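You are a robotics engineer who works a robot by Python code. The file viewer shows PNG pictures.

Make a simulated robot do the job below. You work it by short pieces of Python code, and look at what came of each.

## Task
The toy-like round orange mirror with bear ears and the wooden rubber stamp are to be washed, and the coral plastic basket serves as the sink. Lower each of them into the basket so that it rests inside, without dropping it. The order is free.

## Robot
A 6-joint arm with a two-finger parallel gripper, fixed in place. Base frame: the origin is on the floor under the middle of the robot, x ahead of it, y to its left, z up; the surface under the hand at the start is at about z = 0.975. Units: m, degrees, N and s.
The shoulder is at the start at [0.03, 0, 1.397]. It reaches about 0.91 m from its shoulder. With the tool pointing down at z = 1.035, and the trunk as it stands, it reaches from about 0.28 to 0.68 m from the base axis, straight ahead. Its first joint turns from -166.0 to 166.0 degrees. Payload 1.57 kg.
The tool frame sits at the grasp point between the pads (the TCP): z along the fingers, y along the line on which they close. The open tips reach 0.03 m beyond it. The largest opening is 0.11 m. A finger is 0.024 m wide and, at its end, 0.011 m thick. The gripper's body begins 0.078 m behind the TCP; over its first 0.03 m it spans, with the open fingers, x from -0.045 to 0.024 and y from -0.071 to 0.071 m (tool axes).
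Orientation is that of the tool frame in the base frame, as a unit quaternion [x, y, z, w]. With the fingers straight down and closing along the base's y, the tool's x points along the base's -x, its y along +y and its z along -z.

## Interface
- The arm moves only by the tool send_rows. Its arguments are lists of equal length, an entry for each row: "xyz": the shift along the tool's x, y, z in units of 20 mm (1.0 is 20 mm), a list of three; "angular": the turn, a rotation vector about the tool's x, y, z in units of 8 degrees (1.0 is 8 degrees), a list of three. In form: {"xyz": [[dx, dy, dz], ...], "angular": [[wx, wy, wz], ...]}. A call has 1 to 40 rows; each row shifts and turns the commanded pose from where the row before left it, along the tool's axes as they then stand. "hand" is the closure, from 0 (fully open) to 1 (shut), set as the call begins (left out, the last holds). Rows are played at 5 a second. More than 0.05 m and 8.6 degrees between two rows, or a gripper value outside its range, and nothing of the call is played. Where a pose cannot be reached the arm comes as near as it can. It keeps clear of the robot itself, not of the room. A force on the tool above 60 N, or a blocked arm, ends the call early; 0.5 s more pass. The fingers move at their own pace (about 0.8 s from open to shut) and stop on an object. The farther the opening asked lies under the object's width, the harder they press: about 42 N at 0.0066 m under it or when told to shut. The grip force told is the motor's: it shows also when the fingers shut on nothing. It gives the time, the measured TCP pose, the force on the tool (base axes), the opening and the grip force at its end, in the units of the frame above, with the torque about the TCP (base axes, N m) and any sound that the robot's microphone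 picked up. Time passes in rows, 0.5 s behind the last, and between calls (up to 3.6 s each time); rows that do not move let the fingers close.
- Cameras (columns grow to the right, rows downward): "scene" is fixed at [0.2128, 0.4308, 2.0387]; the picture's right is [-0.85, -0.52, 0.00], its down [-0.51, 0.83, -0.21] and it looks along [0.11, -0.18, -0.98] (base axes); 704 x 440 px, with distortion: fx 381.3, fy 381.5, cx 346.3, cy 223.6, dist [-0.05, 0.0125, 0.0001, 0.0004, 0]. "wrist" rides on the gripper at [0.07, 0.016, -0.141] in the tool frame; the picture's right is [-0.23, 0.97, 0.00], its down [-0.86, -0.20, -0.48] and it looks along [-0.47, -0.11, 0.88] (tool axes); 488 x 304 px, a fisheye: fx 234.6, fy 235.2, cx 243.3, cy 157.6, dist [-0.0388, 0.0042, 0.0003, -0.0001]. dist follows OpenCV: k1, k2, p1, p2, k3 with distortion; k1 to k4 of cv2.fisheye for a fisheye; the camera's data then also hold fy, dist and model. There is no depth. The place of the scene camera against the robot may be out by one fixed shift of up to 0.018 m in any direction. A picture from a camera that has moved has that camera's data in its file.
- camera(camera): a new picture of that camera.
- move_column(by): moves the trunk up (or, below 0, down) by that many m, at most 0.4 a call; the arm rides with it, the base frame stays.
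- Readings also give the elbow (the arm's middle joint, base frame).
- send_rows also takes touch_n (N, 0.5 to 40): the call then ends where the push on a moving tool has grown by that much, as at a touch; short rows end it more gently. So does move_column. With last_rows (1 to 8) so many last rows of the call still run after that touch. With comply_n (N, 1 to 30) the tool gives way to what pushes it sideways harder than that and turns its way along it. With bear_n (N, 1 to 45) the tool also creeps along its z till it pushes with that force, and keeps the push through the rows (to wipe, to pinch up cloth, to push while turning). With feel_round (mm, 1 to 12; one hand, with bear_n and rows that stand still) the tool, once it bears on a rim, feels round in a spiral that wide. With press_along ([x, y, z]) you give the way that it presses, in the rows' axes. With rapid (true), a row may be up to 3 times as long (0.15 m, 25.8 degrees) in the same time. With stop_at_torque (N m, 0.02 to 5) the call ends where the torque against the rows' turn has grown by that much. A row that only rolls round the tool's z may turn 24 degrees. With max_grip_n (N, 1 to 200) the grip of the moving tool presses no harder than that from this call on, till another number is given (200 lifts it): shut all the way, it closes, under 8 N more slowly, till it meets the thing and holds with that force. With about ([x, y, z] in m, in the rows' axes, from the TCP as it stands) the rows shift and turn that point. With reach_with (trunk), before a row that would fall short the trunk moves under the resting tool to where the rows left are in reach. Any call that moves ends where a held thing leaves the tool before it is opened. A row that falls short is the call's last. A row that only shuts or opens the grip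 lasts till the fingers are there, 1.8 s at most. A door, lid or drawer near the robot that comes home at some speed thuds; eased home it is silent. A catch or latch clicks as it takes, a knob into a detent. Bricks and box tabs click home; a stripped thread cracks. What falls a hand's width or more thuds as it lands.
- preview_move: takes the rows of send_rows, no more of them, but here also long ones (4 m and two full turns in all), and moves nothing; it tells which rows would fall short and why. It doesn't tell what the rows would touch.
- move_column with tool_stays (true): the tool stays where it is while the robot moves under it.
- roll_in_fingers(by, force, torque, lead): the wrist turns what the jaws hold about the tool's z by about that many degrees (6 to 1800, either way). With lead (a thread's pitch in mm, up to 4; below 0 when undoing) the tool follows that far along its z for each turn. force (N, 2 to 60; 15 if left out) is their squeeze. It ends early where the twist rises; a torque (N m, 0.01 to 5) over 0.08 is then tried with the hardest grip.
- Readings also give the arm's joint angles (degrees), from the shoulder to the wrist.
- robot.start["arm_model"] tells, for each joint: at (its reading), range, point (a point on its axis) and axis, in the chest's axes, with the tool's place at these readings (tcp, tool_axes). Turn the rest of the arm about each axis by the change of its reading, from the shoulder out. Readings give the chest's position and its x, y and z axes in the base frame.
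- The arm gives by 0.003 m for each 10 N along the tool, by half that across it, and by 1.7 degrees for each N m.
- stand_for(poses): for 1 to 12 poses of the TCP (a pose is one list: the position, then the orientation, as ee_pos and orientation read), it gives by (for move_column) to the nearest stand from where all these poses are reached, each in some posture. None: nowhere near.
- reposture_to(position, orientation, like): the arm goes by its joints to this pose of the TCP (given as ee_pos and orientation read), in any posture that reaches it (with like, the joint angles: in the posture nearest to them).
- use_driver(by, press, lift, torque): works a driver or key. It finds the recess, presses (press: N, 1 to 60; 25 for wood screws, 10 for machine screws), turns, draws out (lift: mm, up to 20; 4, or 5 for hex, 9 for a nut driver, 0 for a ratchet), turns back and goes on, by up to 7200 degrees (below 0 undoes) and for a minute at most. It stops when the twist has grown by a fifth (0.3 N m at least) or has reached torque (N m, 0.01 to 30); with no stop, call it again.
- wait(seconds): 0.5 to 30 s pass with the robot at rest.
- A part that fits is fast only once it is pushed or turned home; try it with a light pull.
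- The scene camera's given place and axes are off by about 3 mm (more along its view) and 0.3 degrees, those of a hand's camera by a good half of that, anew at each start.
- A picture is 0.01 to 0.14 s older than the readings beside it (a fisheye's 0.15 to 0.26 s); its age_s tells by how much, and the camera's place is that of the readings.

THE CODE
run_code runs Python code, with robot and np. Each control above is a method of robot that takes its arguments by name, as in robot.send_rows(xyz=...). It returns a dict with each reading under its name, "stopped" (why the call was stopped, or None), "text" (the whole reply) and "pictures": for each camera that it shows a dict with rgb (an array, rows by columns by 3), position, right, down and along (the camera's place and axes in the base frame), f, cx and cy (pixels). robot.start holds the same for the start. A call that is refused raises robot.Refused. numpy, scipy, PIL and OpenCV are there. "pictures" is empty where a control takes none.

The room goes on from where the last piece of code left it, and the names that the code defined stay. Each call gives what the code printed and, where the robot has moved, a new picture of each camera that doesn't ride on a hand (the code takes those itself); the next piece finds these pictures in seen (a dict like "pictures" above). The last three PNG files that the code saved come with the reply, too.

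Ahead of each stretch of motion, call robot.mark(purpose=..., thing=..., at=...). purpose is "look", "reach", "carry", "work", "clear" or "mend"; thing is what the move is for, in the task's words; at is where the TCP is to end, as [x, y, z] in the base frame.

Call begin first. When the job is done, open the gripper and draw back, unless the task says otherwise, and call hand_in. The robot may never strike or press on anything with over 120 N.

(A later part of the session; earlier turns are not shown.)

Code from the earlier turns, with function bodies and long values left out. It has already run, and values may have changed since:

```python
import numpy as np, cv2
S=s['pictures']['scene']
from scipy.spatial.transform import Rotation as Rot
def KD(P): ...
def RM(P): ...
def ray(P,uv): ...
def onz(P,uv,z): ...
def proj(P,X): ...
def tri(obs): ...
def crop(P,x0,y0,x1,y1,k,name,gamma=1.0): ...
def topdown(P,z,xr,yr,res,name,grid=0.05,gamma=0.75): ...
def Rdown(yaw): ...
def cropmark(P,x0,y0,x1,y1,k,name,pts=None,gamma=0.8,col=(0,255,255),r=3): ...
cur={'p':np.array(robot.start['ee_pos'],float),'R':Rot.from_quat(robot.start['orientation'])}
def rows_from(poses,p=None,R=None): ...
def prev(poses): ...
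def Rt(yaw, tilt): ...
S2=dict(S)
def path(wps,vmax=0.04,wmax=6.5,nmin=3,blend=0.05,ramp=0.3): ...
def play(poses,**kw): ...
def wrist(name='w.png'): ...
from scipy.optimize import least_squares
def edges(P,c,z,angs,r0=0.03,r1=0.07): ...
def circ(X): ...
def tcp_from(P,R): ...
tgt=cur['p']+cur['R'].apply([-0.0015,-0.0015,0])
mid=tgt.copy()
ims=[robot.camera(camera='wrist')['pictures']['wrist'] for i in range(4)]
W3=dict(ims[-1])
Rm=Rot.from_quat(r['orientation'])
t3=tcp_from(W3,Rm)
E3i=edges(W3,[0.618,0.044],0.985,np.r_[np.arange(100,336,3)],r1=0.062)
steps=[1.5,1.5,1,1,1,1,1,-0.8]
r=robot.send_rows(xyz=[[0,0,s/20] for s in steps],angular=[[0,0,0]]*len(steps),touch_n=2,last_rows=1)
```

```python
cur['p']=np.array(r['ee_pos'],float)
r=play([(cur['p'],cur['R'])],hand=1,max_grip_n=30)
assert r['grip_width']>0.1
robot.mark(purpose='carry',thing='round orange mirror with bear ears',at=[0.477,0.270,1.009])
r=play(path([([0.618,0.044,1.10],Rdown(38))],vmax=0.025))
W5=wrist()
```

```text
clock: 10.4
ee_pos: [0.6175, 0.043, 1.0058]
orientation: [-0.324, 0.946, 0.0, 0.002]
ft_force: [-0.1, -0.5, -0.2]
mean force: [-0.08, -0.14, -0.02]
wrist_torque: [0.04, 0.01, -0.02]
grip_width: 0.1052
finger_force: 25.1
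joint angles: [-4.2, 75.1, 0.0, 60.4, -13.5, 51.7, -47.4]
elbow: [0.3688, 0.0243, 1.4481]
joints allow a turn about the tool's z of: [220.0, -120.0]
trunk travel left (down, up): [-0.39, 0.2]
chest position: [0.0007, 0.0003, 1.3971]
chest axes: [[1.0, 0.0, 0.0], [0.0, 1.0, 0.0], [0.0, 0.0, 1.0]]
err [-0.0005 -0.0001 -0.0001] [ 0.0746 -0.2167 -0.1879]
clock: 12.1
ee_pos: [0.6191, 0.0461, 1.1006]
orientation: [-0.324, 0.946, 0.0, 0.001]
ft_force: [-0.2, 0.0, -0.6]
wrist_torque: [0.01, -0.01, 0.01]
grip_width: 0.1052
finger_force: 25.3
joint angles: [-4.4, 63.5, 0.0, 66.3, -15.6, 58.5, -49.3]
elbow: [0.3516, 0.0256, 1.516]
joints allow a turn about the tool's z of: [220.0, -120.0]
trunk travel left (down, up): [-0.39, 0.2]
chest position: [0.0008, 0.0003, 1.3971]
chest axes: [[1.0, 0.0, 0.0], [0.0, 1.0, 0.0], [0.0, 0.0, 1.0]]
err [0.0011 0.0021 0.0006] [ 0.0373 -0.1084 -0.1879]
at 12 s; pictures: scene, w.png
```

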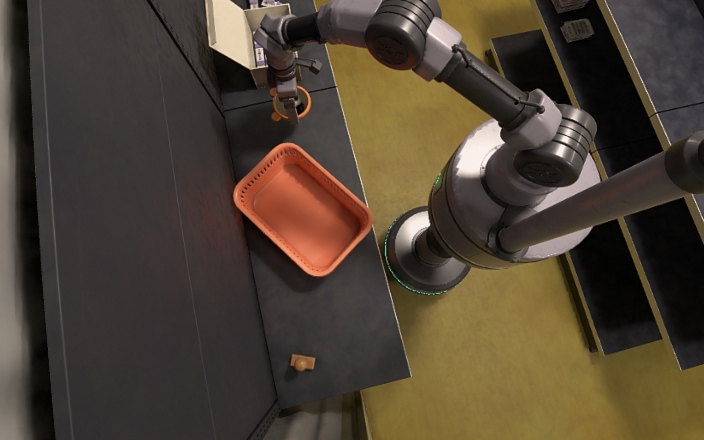

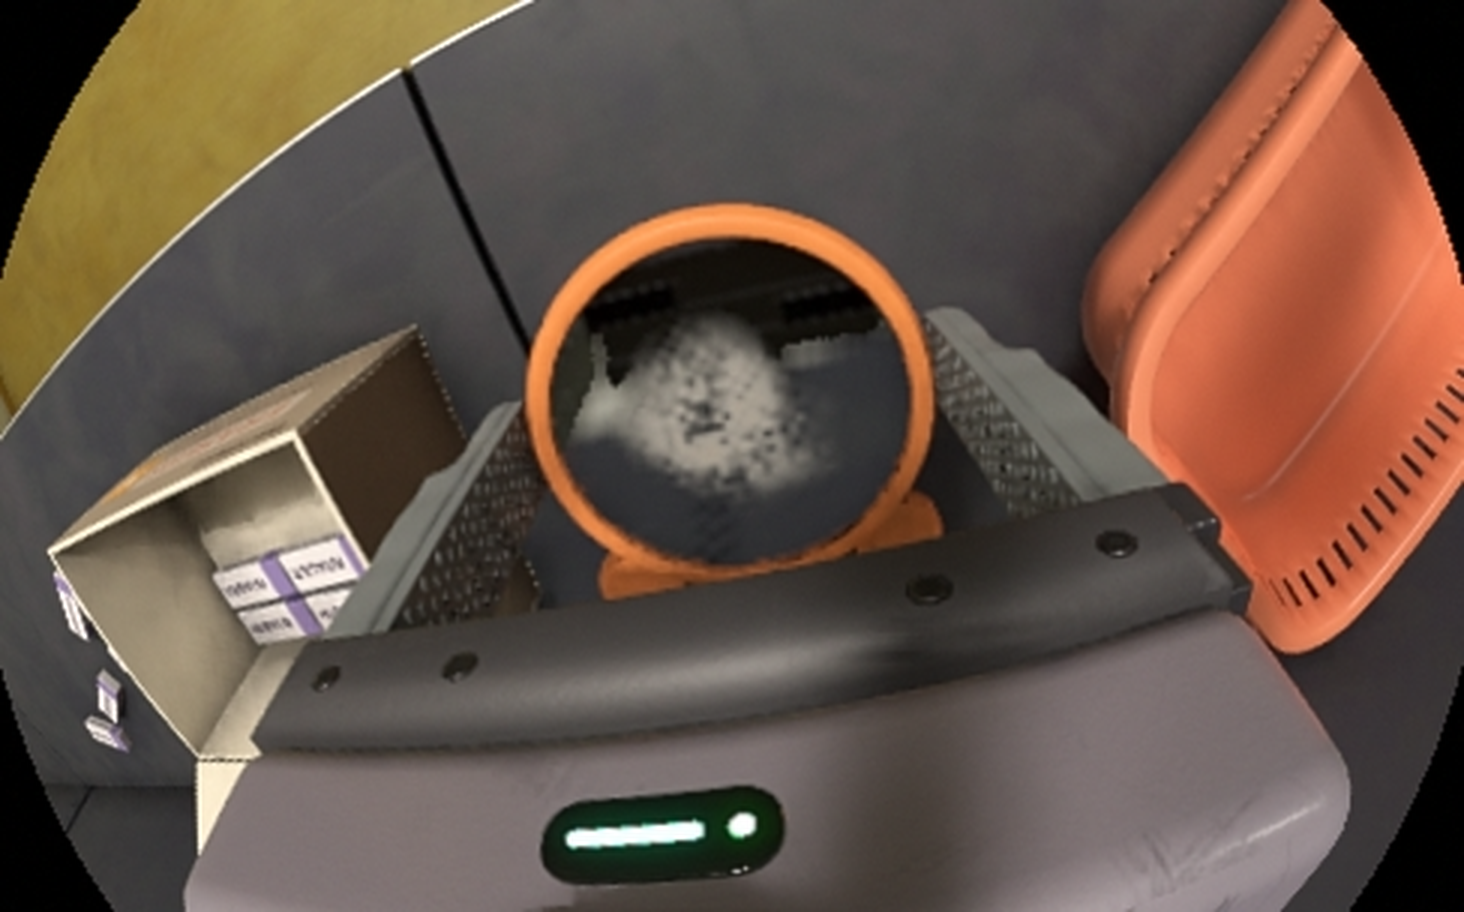

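```python
ps=path([([0.612,0.054,1.155],Rdown(38)),([0.477,0.270,1.155],Rdown(38)),([0.477,0.270,1.03],Rdown(38))],vmax=0.033,blend=0.04)
for p,R in ps: print(p)
r=play(ps)
robot.camera(camera='wrist'); W6=wrist()
```

```text
[0.6175 0.0448 1.1045]
[0.616  0.0473 1.1179]
[0.6111 0.0553 1.1387]
[0.5971 0.0778 1.154 ]
[0.5797 0.1057 1.155 ]
[0.5622 0.1337 1.155 ]
[0.5447 0.1617 1.155 ]
[0.5272 0.1897 1.155 ]
[0.5097 0.2177 1.155 ]
[0.4922 0.2456 1.1541]
[0.4789 0.267  1.1352]
[0.477  0.27   1.1026]
[0.477  0.27   1.0713]
[0.477  0.27   1.0483]
[0.477  0.27   1.0346]
[0.477 0.27  1.03 ]
clock: 15.7
ee_pos: [0.4788, 0.2697, 1.0295]
orientation: [-0.324, 0.946, 0.0, 0.002]
ft_force: [-0.8, -0.1, -0.9]
wrist_torque: [0.0, 0.02, 0.0]
grip_width: 0.1052
finger_force: 24.9
joint angles: [-31.1, 62.9, 0.0, 84.7, -9.6, 37.4, -16.4]
elbow: [0.3068, 0.1677, 1.5209]
joints allow a turn about the tool's z of: [190.0, -150.0]
trunk travel left (down, up): [-0.39, 0.2]
chest position: [0.0007, 0.0002, 1.3972]
chest axes: [[1.0, 0.0, 0.0], [0.0, 1.0, 0.0001], [0.0, -0.0001, 1.0]]
err [ 0.0018 -0.0003 -0.0005] [ 0.0746 -0.2167 -0.1879]
at 16 s; pictures: scene, w.png
```

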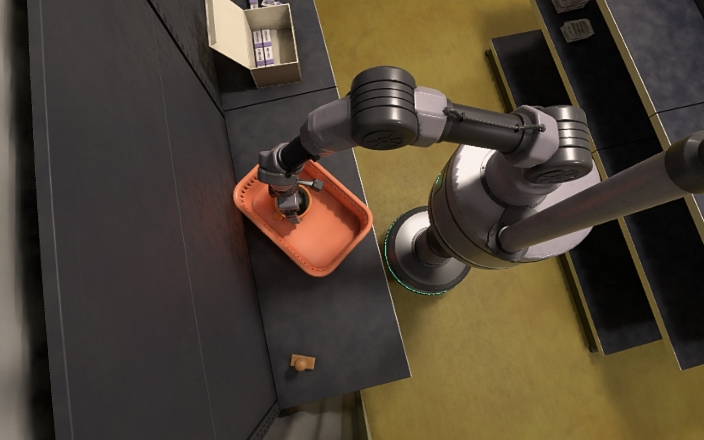

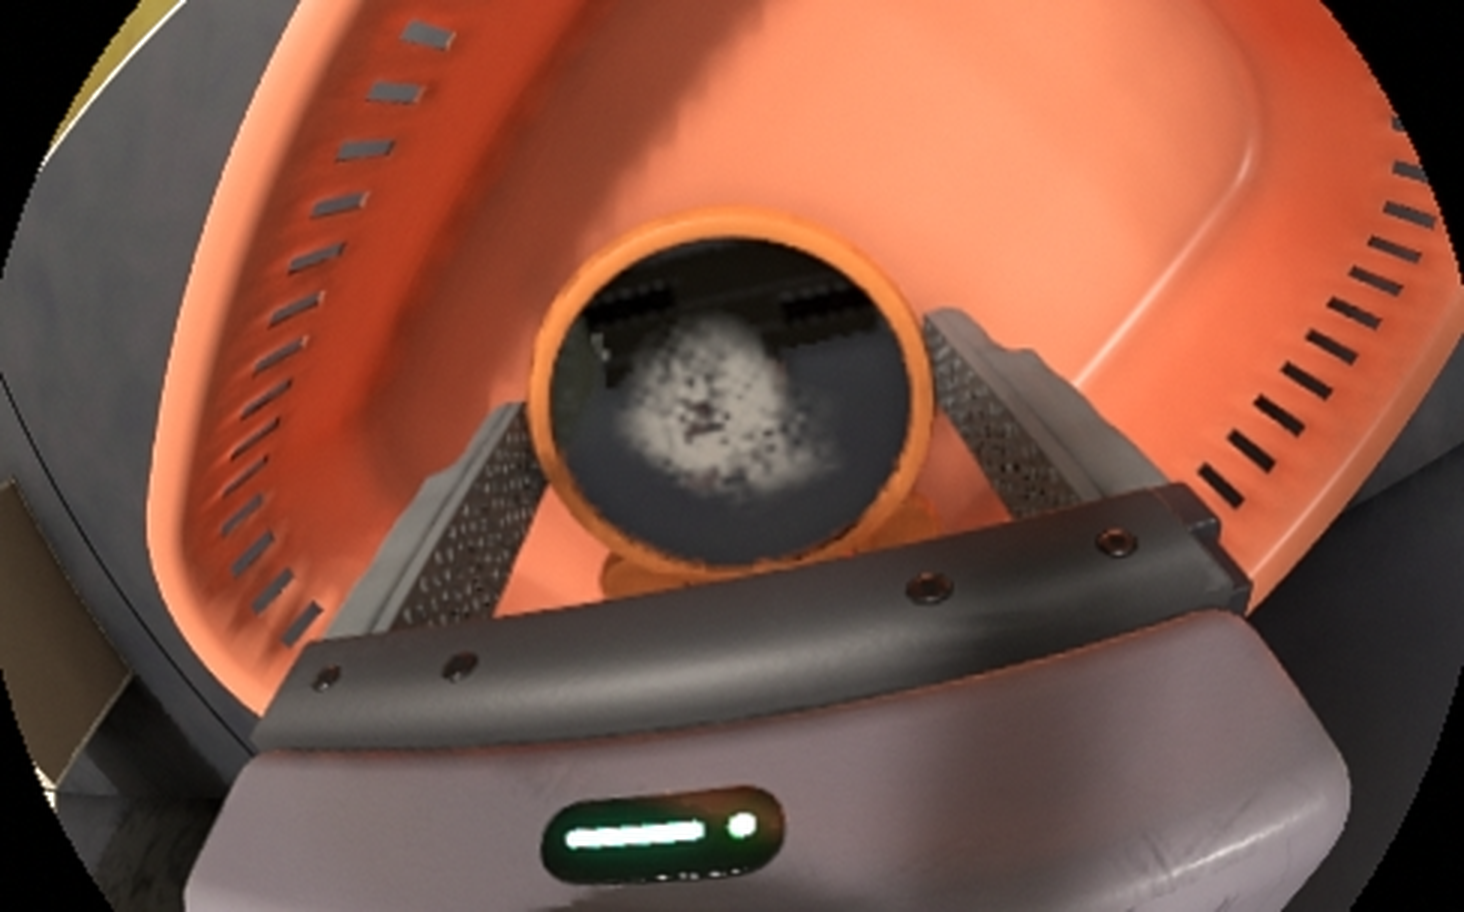

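```python
steps=[4,4,4,3,2,2,1.5,1.5,1.5,1.5,1.5,1.5]
r=robot.send_rows(xyz=[[0,0,s/20] for s in steps],angular=[[0,0,0]]*len(steps),touch_n=2)
print(r['text'])
W7=wrist()
topdown(S2,0.995,(0.14,0.32),(0.52,0.76),0.00025,'c.png',0.02,0.7)
```

```text
clock: 17.9
ee_pos: [0.4761, 0.2712, 1.0106]
orientation: [-0.324, 0.946, 0.0, 0.002]
ft_force: [0.2, 0.3, -0.2]
wrist_torque: [-0.05, -0.03, 0.02]
grip_width: 0.1052
finger_force: 25.1
joint angles: [-31.2, 65.6, 0.0, 83.3, -9.2, 35.9, -15.9]
elbow: [0.3119, 0.1694, 1.5043]
joints allow a turn about the tool's z of: [190.0, -150.0]
trunk travel left (down, up): [-0.39, 0.2]
chest position: [0.0006, 0.0002, 1.3971]
chest axes: [[1.0, 0.0, 0.0001], [0.0, 1.0, 0.0001], [-0.0001, -0.0001, 1.0]]
stopped in row 8: the force on the tool changed by as much as was asked; the commanded pose now lies on the row's line, as far along as the tool got
at 18 s; pictures: scene, w.png, c.png
```

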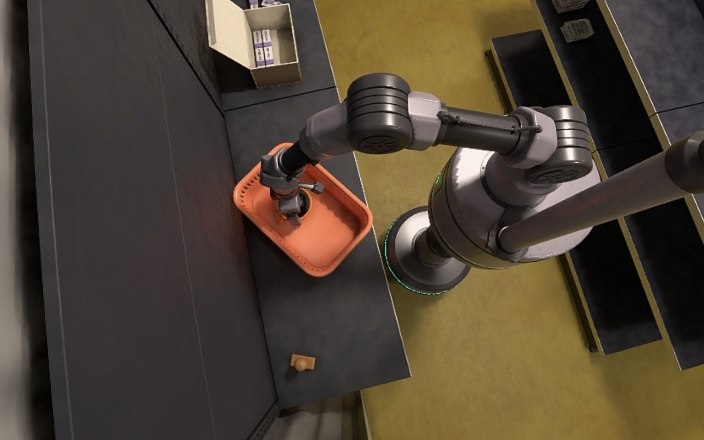

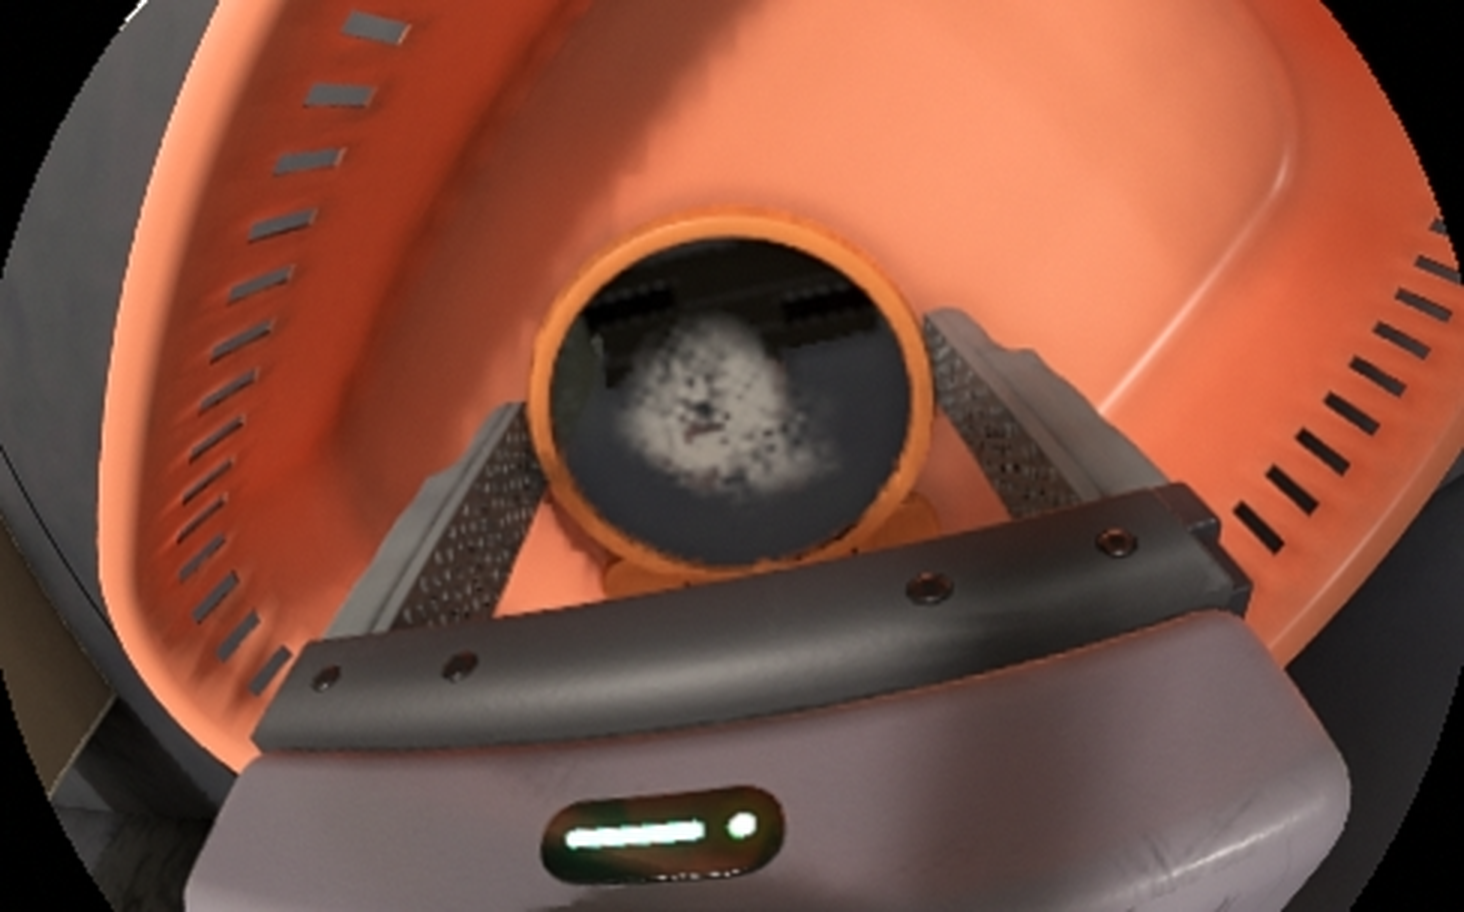

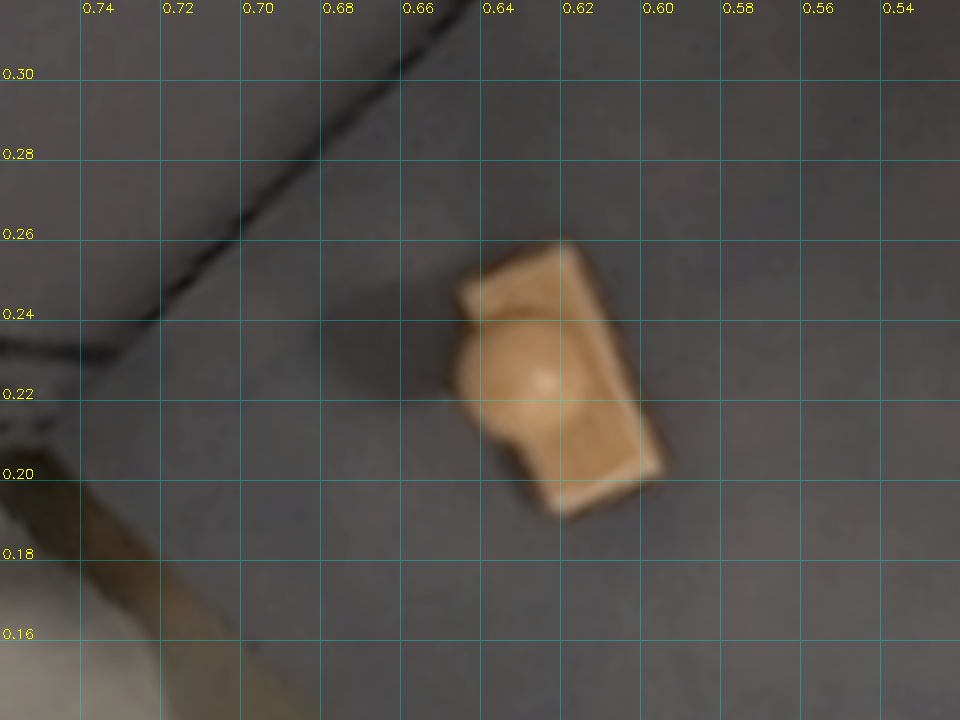

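```python
cur['p']=np.array([0.477,0.2705,1.0106])
robot.mark(purpose='clear',thing='round orange mirror with bear ears',at=[0.477,0.27,1.09])
r=play([(cur['p'],cur['R'])],hand=0)
r=play(path([([0.477,0.2705,1.09],Rdown(38))],vmax=0.025))
W8=wrist('a.png')
ok=r['grip_width']>0.108 and not r['stopped']
```

```text
clock: 18.5
ee_pos: [0.4762, 0.2713, 1.0105]
orientation: [-0.324, 0.946, 0.0, 0.002]
ft_force: [0.5, 0.0, 0.2]
mean force: [-0.37, -0.05, 0.07]
wrist_torque: [0.01, 0.0, 0.01]
grip_width: 0.1101
finger_force: 0.0
joint angles: [-31.2, 65.6, 0.0, 83.3, -9.2, 35.9, -15.9]
elbow: [0.3085, 0.1707, 1.5062]
joints allow a turn about the tool's z of: [190.0, -150.0]
trunk travel left (down, up): [-0.39, 0.2]
chest position: [0.0007, 0.0003, 1.3971]
chest axes: [[1.0, 0.0, 0.0], [0.0, 1.0, 0.0], [0.0, 0.0, 1.0]]
err [-0.0008  0.0008 -0.0001] [ 0.0746 -0.2167 -0.1879]
clock: 20.1
ee_pos: [0.477, 0.271, 1.09]
orientation: [-0.324, 0.946, 0.0, 0.002]
ft_force: [-0.2, -0.7, -0.9]
wrist_torque: [0.0, -0.01, 0.02]
grip_width: 0.1101
finger_force: 0.0
joint angles: [-31.2, 55.0, 0.0, 88.0, -11.1, 42.7, -17.8]
elbow: [0.2871, 0.1575, 1.5654]
joints allow a turn about the tool's z of: [190.0, -150.0]
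trunk travel left (down, up): [-0.39, 0.2]
chest position: [0.0007, 0.0002, 1.3971]
chest axes: [[1.0, 0.0, 0.0], [0.0, 1.0, 0.0001], [0.0, -0.0001, 1.0]]
err [0.     0.0005 0.    ] [ 0.0746 -0.2167 -0.1879]
at 20 s; pictures: scene, a.png
```

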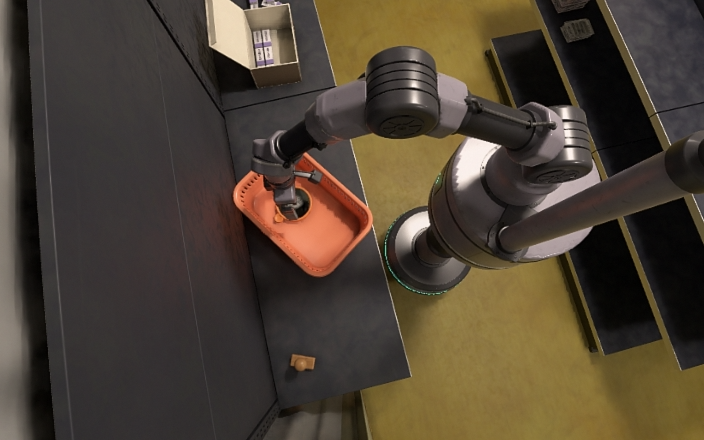

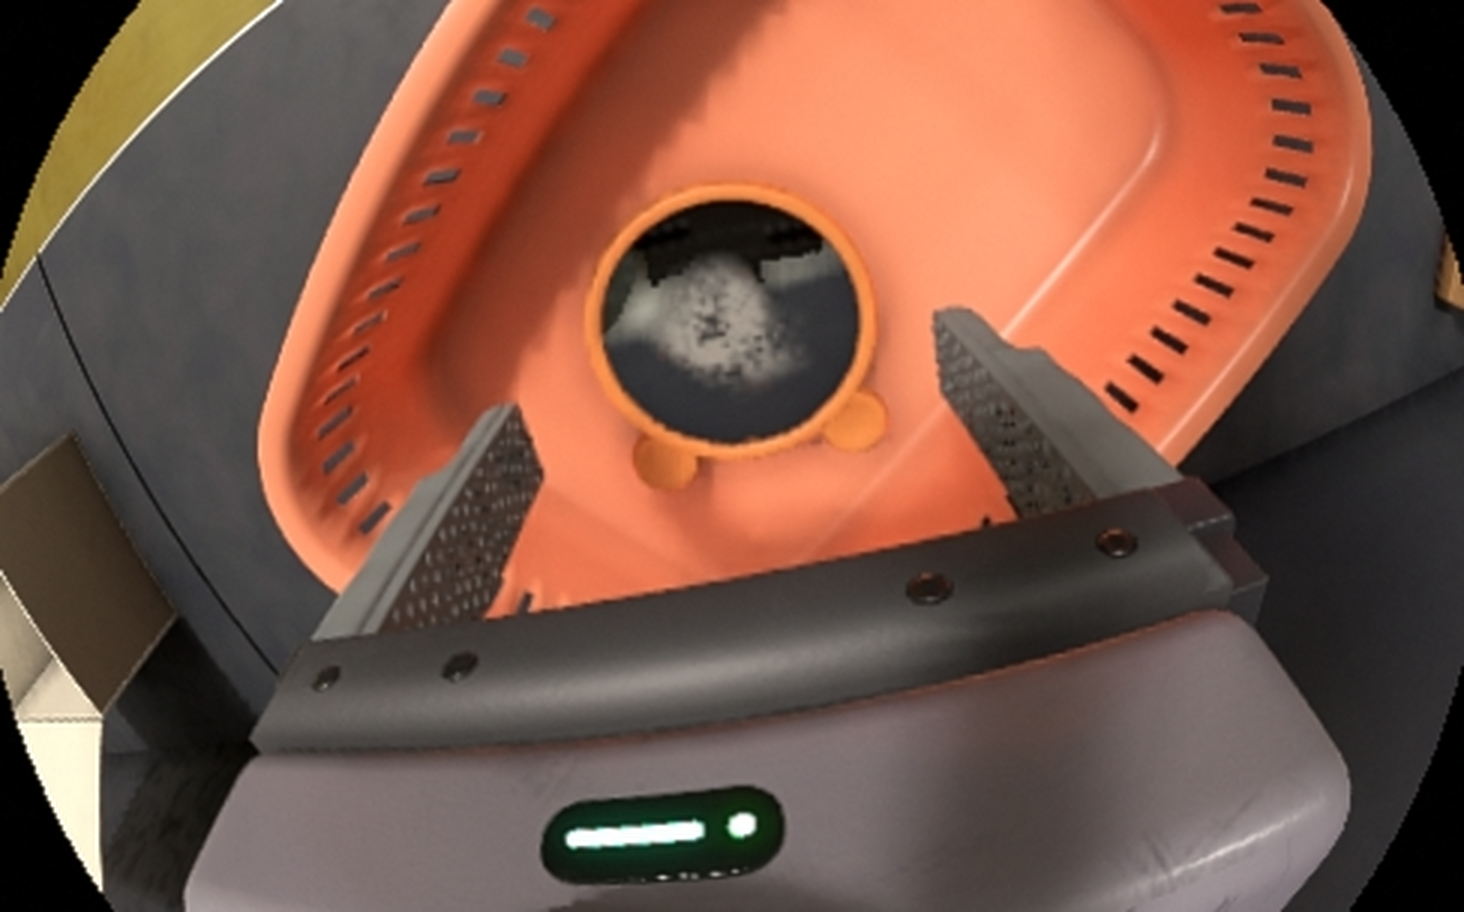

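```python
print(onz(S,[[505,240]],1.22),onz(S,[[685,165]],1.6),onz(S,[[685,165]],1.55))
RS=Rt(45,14); zt=RS.apply([0,0,1])
knob=np.array([0.225,0.620,1.045])
pre=knob-0.095*zt
ps=path([([0.455,0.285,1.155],Rt(39,2)),([0.225,0.565,1.165],RS),(pre,RS)],vmax=0.04,blend=0.04)
for p,R in ps: print(p)
pv=prev(ps+[(knob+0.0*zt,RS)])
if 'every row is in reach' in pv['text']:
    robot.mark(purpose='reach',thing='wooden rubber stamp',at=[0.223,0.618,1.05])
    r=play(ps,hand=0.4)
    robot.camera(camera='wrist'); W9=wrist()
```

```text
[[-0.0131  0.1337  1.22  ]] [[-0.0628  0.0654  1.6   ]] [[-0.0942  0.0237  1.55  ]]
[0.4751 0.2718 1.0958]
[0.4692 0.2756 1.113 ]
[0.4571 0.2854 1.1396]
[0.4332 0.3115 1.1557]
[0.4079 0.3424 1.157 ]
[0.3825 0.3733 1.1582]
[0.3571 0.4042 1.1593]
[0.3317 0.4351 1.1604]
[0.3063 0.466  1.1615]
[0.281  0.4969 1.1626]
[0.2556 0.5278 1.1637]
[0.2318 0.5593 1.1609]
[0.2173 0.5844 1.1502]
[0.2108 0.599  1.1406]
[0.2087 0.6037 1.1372]
every row is in reach
clock: 23.7
ee_pos: [0.2095, 0.6046, 1.1361]
orientation: [-0.379, 0.918, 0.045, 0.112]
ft_force: [-0.4, 0.7, 0.1]
wrist_torque: [-0.03, 0.0, -0.03]
grip_width: 0.0651
finger_force: 0.0
joint angles: [-76.4, 58.7, 0.0, 70.6, -23.6, 46.0, 27.8]
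elbow: [0.1027, 0.3018, 1.5418]
joints allow a turn about the tool's z of: [140.0, -200.0]
trunk travel left (down, up): [-0.39, 0.2]
chest position: [0.0007, 0.0004, 1.3971]
chest axes: [[1.0, 0.0, 0.0], [0.0, 1.0, 0.0], [0.0, 0.0, 1.0]]
err [ 0.0008  0.0009 -0.0011] [-0.1924  0.0084 -0.149 ]
at 24 s; pictures: scene, w.png
```

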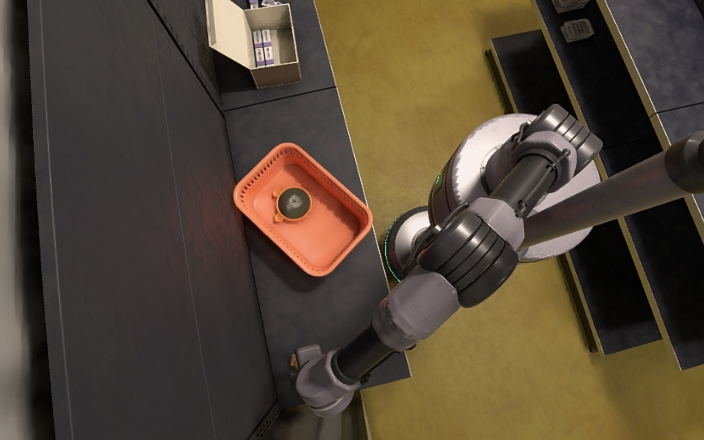

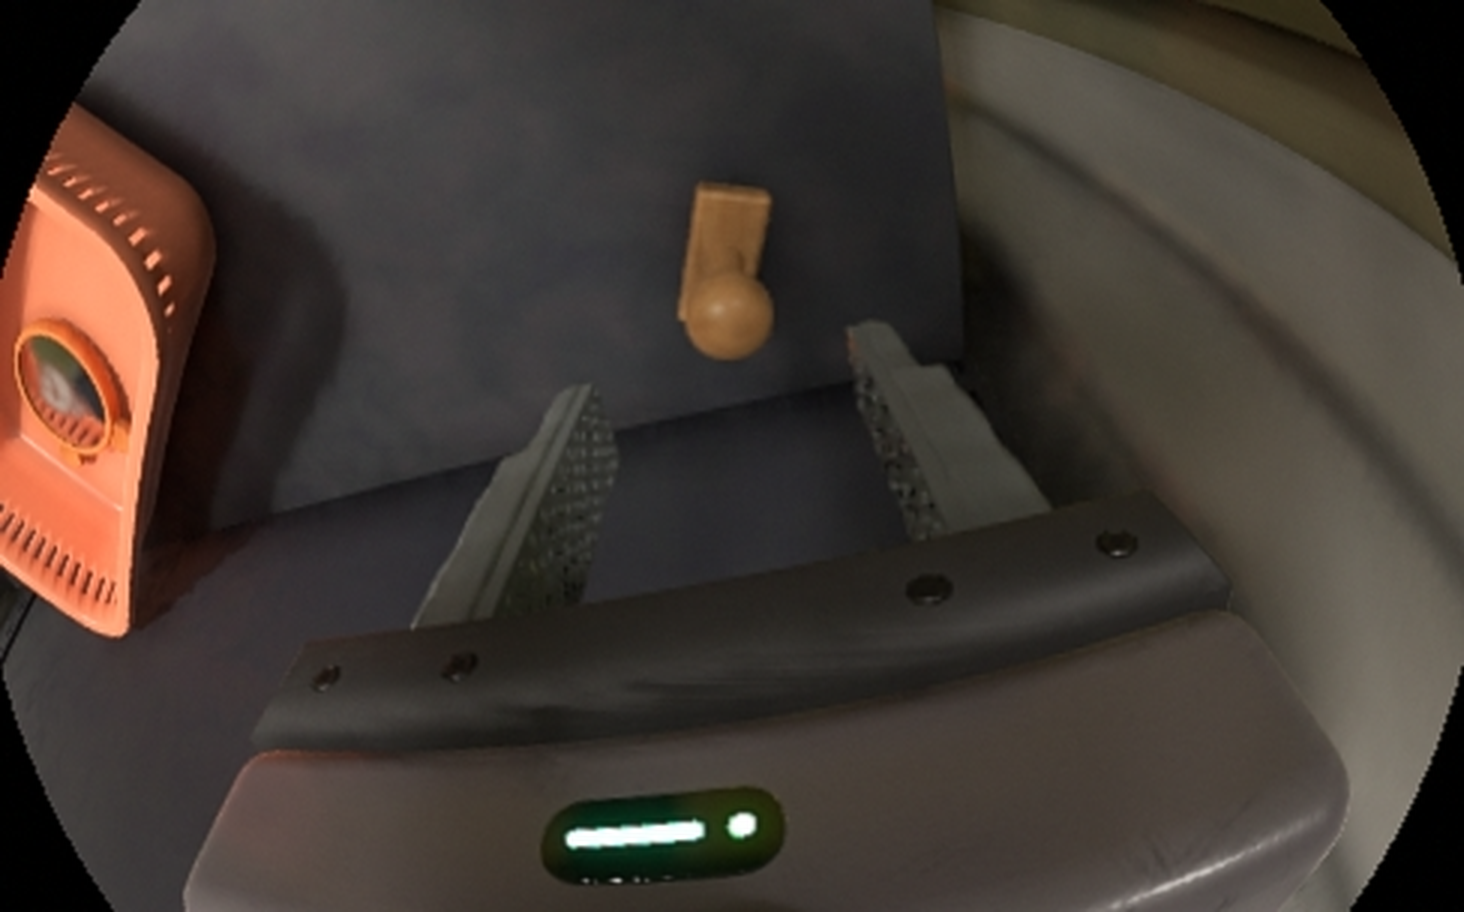

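```python
crop(W9,205,50,280,130,12,'a.png',0.7)
topdown(W9,0.995,(0.14,0.32),(0.52,0.76),0.00025,'c.png',0.02,0.7)
kw=[729.5/3-.5,316/3-.5]; ks=[280+412/20-.5,340+500/20-.5]
print('knob',tri([(W9,kw),(S2,ks)]))
print('corner1',tri([(W9,[697/3-.5,193/3-.5]),(S2,[280+708/20-.5,340+358/20-.5])]))
print('corner2',tri([(W9,[770/3-.5,200/3-.5]),(S2,[280+670/20-.5,340+590/20-.5])]))
print('corner3',tri([(W9,[679/3-.5,320/3-.5]),(S2,[280+243/20-.5,340+280/20-.5])]))
a=ray(W9,[[686/3-.5,316/3-.5],[773/3-.5,316/3-.5]]); ang=np.arccos(a[0]@a[1])
for z in (1.02,1.03,1.04,1.05,1.06):
    X=onz(W9,[kw],z)[0]; print(X,2*np.sin(ang/2)*np.linalg.norm(X-W9['position']))
for z in (0.99,0.995,1.0,1.005):
    X=onz(W9,np.array([[697,193],[770,200],[679,320]])/3-.5,z); print(z,(X[1]+X[2])/2,np.linalg.norm(X[0]-X[1]),np.linalg.norm(X[0]-X[2]))
```

```text
knob (array([0.2253, 0.6213, 1.0346]), [np.float64(0.0009776270424173834), np.float64(0.0009776270424176224)])
corner1 (array([0.2024, 0.5938, 0.9956]), [np.float64(0.00040254307897664976), np.float64(0.00040254307897659403)])
corner2 (array([0.1913, 0.6213, 0.9908]), [np.float64(0.0009503803943982727), np.float64(0.0009503803943981923)])
corner3 (array([0.2602, 0.6191, 0.9862]), [np.float64(0.0005305236961563779), np.float64(0.0005305236961564726)])
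[0.2321 0.6253 1.02  ] 0.03324910450085001
[0.2276 0.6219 1.03  ] 0.03183904917850692
[0.2231 0.6185 1.04  ] 0.030428993856163832
[0.2185 0.6151 1.05  ] 0.029018938533820742
[0.214  0.6118 1.06  ] 0.027608883211477656
0.99 [0.2251 0.6191 0.99  ] 0.02898715386909398 0.05901060618658031
0.995 [0.2232 0.6177 0.995 ] 0.02844187256982577 0.05790054963679508
1.0 [0.2213 0.6163 1.    ] 0.027896591270557672 0.05679049308700989
1.005 [0.2194 0.615  1.005 ] 0.02735130997128966 0.055680436537224764
at 24 s; pictures: a.png, c.png
```

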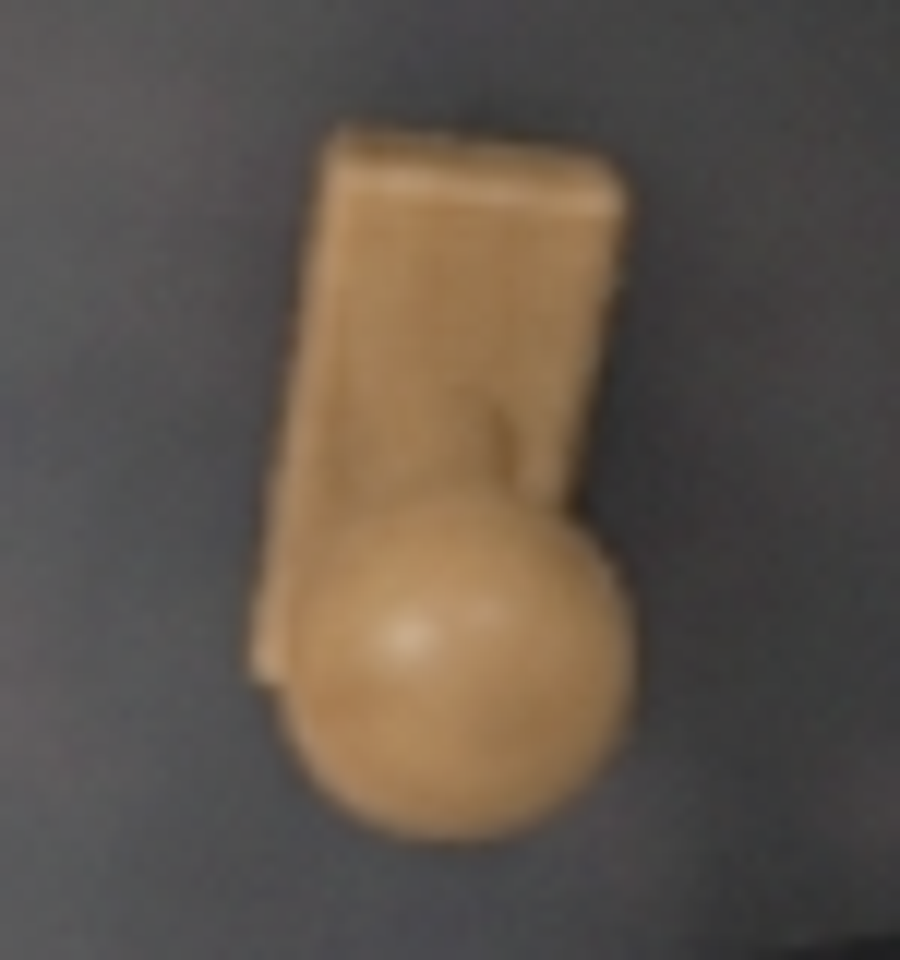

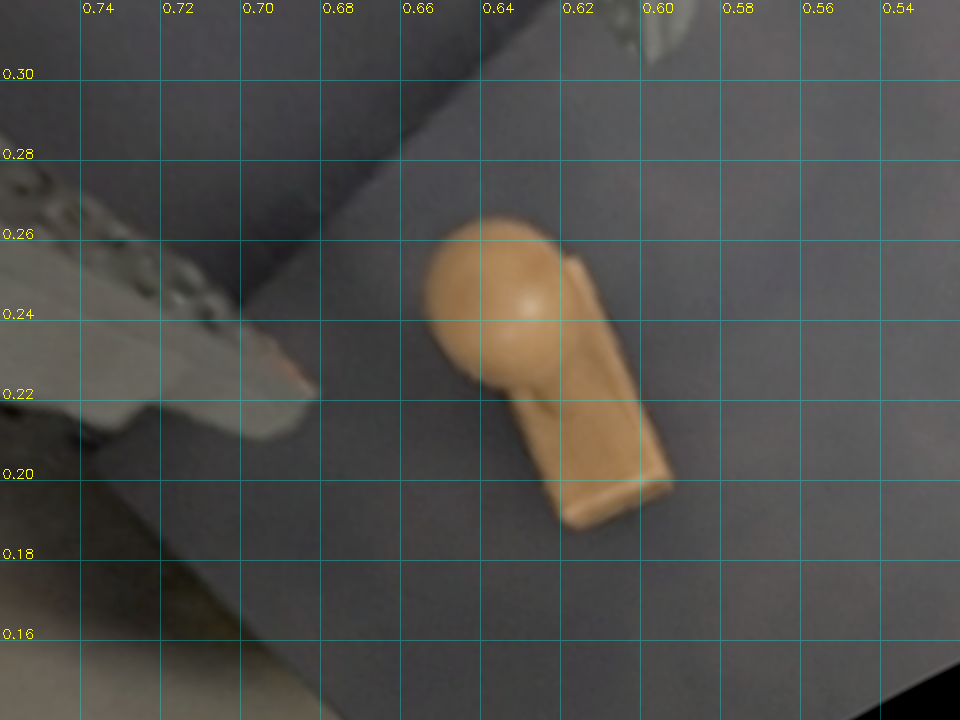

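```python
knob=np.array([0.2245,0.6195,1.035])
g=knob+RS.apply([-0.002,0.0005,-0.009]); print(g)
robot.mark(purpose='reach',thing='wooden rubber stamp',at=[float(v) for v in g])
r=play(path([(g,RS)],vmax=0.025))
if not r['stopped']:
    r=play([(cur['p'],cur['R'])],hand=1,max_grip_n=22)
W10=wrist()
```

```text
[0.224  0.6197 1.0442]
clock: 25.6
ee_pos: [0.2229, 0.6214, 1.042]
orientation: [-0.379, 0.918, 0.045, 0.112]
ft_force: [-0.2, -0.1, -0.3]
wrist_torque: [-0.01, -0.01, -0.02]
grip_width: 0.0651
finger_force: 0.1
joint angles: [-75.3, 73.3, 0.0, 58.2, -23.1, 43.2, 28.1]
elbow: [0.1169, 0.3284, 1.4602]
joints allow a turn about the tool's z of: [140.0, -200.0]
trunk travel left (down, up): [-0.39, 0.2]
chest position: [0.0007, 0.0004, 1.3971]
chest axes: [[1.0, 0.0, 0.0], [0.0, 1.0, -0.0001], [0.0, 0.0001, 1.0]]
err [-0.0011  0.0017 -0.0022] [-0.1924  0.0084 -0.149 ]
clock: 27.6
ee_pos: [0.2229, 0.6212, 1.0424]
orientation: [-0.379, 0.918, 0.045, 0.112]
ft_force: [-0.8, 0.3, 0.2]
mean force: [-0.12, 0.01, 0.01]
wrist_torque: [-0.02, 0.0, -0.03]
grip_width: 0.0303
finger_force: 20.1
joint angles: [-75.3, 73.2, 0.0, 58.3, -23.1, 43.1, 28.1]
elbow: [0.1169, 0.3289, 1.4632]
joints allow a turn about the tool's z of: [140.0, -200.0]
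trunk travel left (down, up): [-0.39, 0.2]
chest position: [0.0007, 0.0003, 1.3971]
chest axes: [[1.0, 0.0, 0.0], [0.0, 1.0, 0.0], [0.0, 0.0, 1.0]]
err [-0.0011  0.0015 -0.0018] [-0.1924  0.0084 -0.149 ]
at 28 s; pictures: scene, w.png
```

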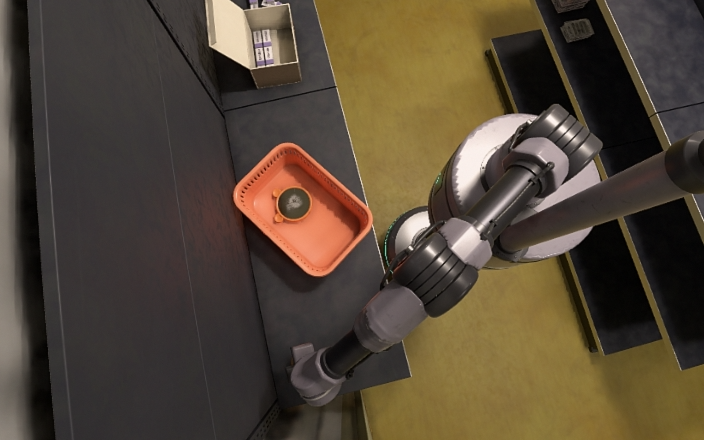

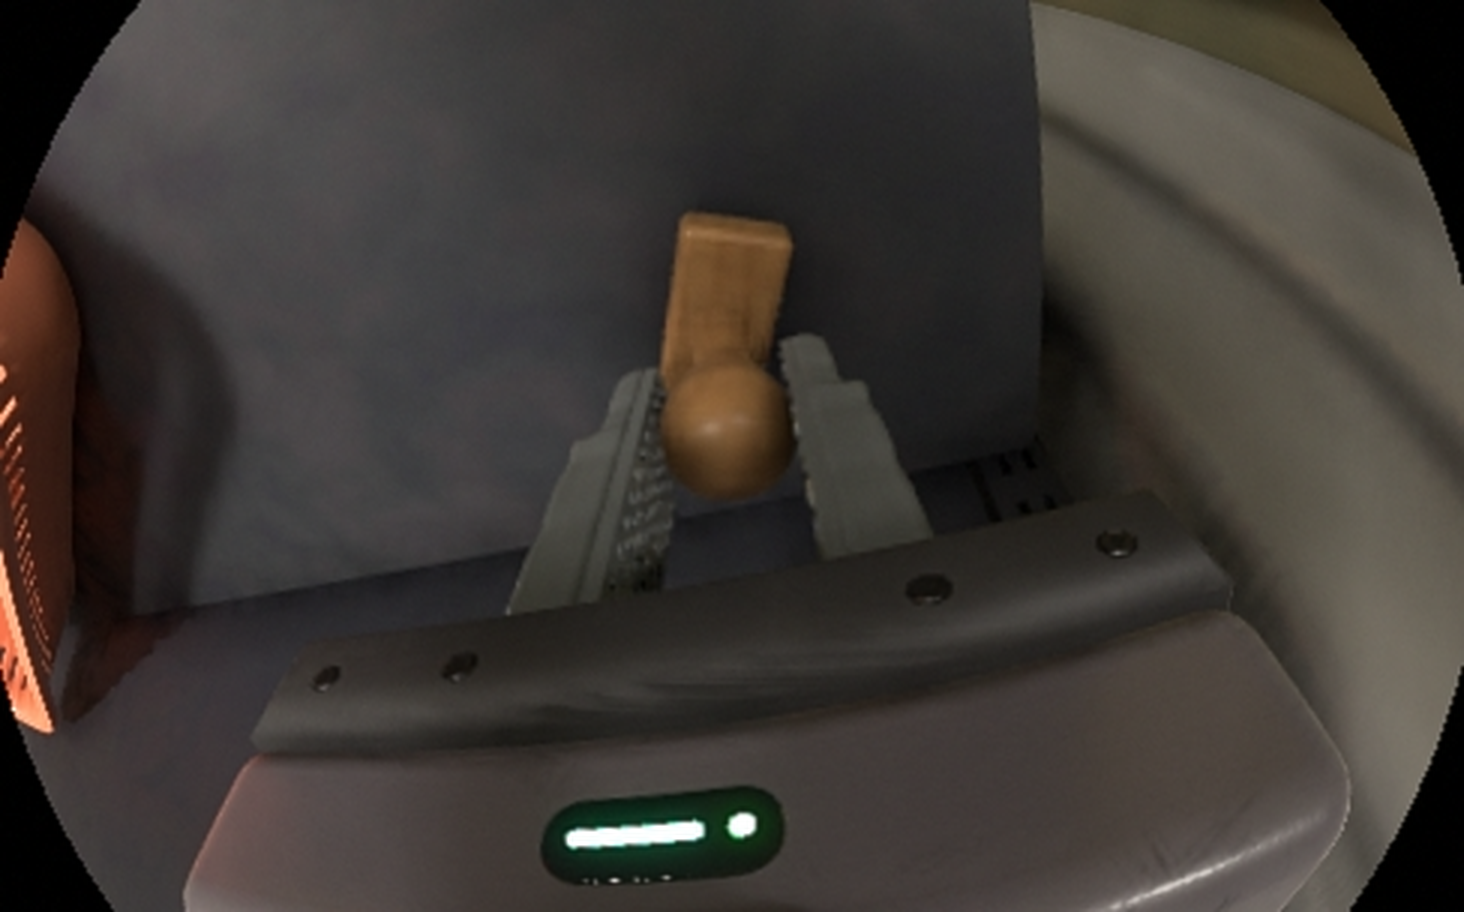

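```python
Rm=Rot.from_quat(r['orientation']); t=tcp_from(W10,Rm)
kc=Rm.inv().apply(W10['position']+ray(W10,[[728/3-.5,430/3-.5]])[0]*0.163-t); print('knob in tool',kc)
assert abs(kc[0]-0.003)<0.007
ps=path([([0.228,0.595,1.18],RS),([0.357,0.293,1.185],Rt(40,14)),([0.357,0.293,1.064],Rt(40,14))],vmax=0.037,blend=0.045)
for p,R in ps: print(p)
pv=prev(ps+[([0.357,0.293,1.04],Rt(40,14))])
assert 'every row is in reach' in pv['text']
robot.mark(purpose='carry',thing='wooden rubber stamp',at=[0.357,0.293,1.047])
r=play(ps)
robot.camera(camera='wrist'); W11=wrist()
```

```text
knob in tool [ 0.003  -0.0006  0.0067]
[0.2241 0.6188 1.0488]
[0.2245 0.6163 1.0627]
[0.2252 0.6121 1.0857]
[0.2262 0.6063 1.118 ]
[0.2281 0.5976 1.1538]
[0.2378 0.5725 1.1776]
[0.2521 0.5387 1.1809]
[0.2666 0.5047 1.1815]
[0.2811 0.4707 1.1821]
[0.2956 0.4366 1.1826]
[0.3102 0.4026 1.1832]
[0.3247 0.3686 1.1837]
[0.3392 0.3346 1.1843]
[0.3527 0.3031 1.1733]
[0.357 0.293 1.139]
[0.357  0.293  1.1062]
[0.357  0.293  1.0828]
[0.357  0.293  1.0687]
[0.357 0.293 1.064]
would fall short: row 18, 20 (row 18: the arm can't take that pose from this posture; short by 0.007 m and 0.0 degrees; another posture of the arm reaches the last pose; with reach_with the robot looks for a place from which the rows are in reach)
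Traceback (most recent call last):
  File "code21", line 8, in <module>
    assert 'every row is in reach' in pv['text']
           ^^^^^^^^^^^^^^^^^^^^^^^^^^^^^^^^^^^^^
AssertionError
at 28 s; pictures: scene
```

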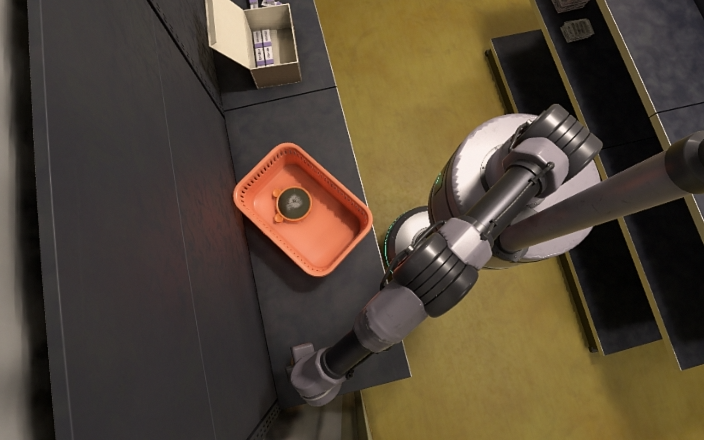

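```python
AM=robot.start['arm_model']
def fk(q):
    R=Rot.identity(); t=np.zeros(3)
    for i in range(7):
        ax=np.array(AM['axis'][i]); 
        if not ax.any(): continue
        Ri=Rot.from_rotvec(ax/np.linalg.norm(ax)*np.radians(q[i]-AM['at'][i])); pt=np.array(AM['point'][i])
        t=t+R.apply(pt-Ri.apply(pt)); R=R*Ri
    return R.apply(AM['tcp'])+t+np.array([0.0007,0.0003,1.3971]), R*Rot.from_matrix(np.array(AM['tool_axes']).T)
def ik(p,R,q0):
    def f(q):
        a,B=fk(q); return np.r_[a-p,0.2*(B*R.inv()).as_rotvec(),1e-3*q[2]]
    s=least_squares(f,q0); return s.x,np.linalg.norm(s.fun)
qn=np.array(r['joint angles']); print(fk(qn)[0])
for yaw in (40,20,0,-10,60,80,100):
    ps=path([([0.228,0.595,1.18],RS),([0.36,0.293,1.185],Rt(yaw,14)),([0.36,0.293,1.064],Rt(yaw,14))],vmax=0.037,blend=0.045)
    full=ps+[(np.array([0.36,0.293,z]),Rt(yaw,14)) for z in (1.055,1.047,1.04)]
    q=qn.copy(); mx=0
    for p,R in full:
        q2,e=ik(p,R,q); mx=max(mx,np.abs(q2-q).max()); q=q2
    print(yaw,np.round(q,1),round(e,5),round(mx,1)); prev(full)
```

```text
[0.2251 0.622  1.0429]
40 [ -41.9   51.6    0.   118.6 -175.     4.8  174.4] 0.0 119.0
would fall short: row 18, 20 (row 18: the arm can't take that pose from this posture; short by 0.005 m and 0.0 degrees; another posture of the arm reaches the last pose; with reach_with the robot looks for a place from which the rows are in reach)
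20 [ -44.8   51.8    0.   117.6 -112.1    7.2  132.8] 0.0 20.2
every row is in reach
0 [-47.3  52.5   0.  115.  -77.6  12.3 117.5] 0.0 11.1
every row is in reach
-10 [-48.1  52.9   0.  113.3 -66.4  15.5 115.4] 0.0 8.8
every row is in reach
60 [ -38.9   51.8    0.   117.8  116.7    6.6 -140.7] 0.0 23.3
every row is in reach
80 [ -36.3   52.3   -0.   115.6   76.2   11.3 -124.5] 0.0 14.4
every row is in reach
100 [ -34.7   53.3   -0.   112.    51.4   17.8 -124.1] 0.0 16.7
every row is in reach
at 28 s; pictures: scene
```

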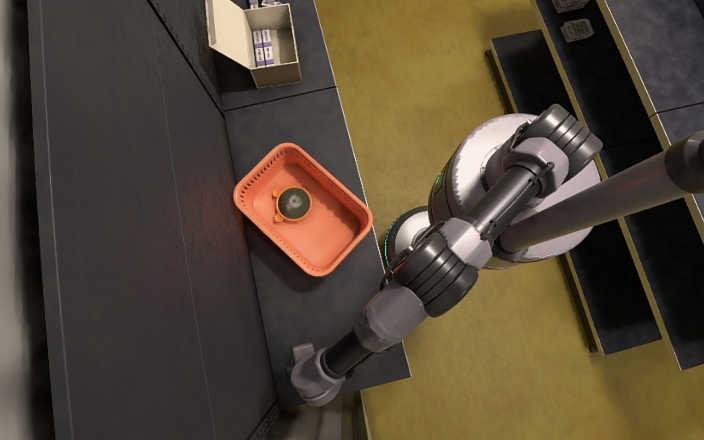

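```python
RP=Rt(-10,14)
ps=path([([0.228,0.595,1.18],RS),([0.358,0.293,1.185],RP),([0.358,0.293,1.064],RP)],vmax=0.037,wmax=7,blend=0.045)
pv=prev(ps+[([0.358,0.293,1.04],RP)])
assert 'every row is in reach' in pv['text']
robot.mark(purpose='carry',thing='wooden rubber stamp',at=[0.358,0.293,1.047])
r=play(ps)
robot.camera(camera='wrist'); W11=wrist()
```

```text
every row is in reach
clock: 31.8
ee_pos: [0.3584, 0.2946, 1.0639]
orientation: [0.086, 0.989, -0.011, 0.121]
ft_force: [0.3, -0.7, 0.2]
wrist_torque: [-0.01, -0.03, 0.01]
grip_width: 0.0303
finger_force: 20.5
joint angles: [-48.4, 49.1, 0.0, 114.7, -58.6, 17.0, 106.6]
elbow: [0.2174, 0.2114, 1.5956]
joints allow a turn about the tool's z of: [70.0, -280.0]
trunk travel left (down, up): [-0.39, 0.2]
chest position: [0.0007, 0.0004, 1.3972]
chest axes: [[1.0, 0.0, 0.0], [0.0, 1.0, 0.0], [0.0, 0.0, 1.0]]
err [ 0.0004  0.0016 -0.0001] [-0.0456  0.0535  0.0539]
at 32 s; pictures: scene, w.png
```

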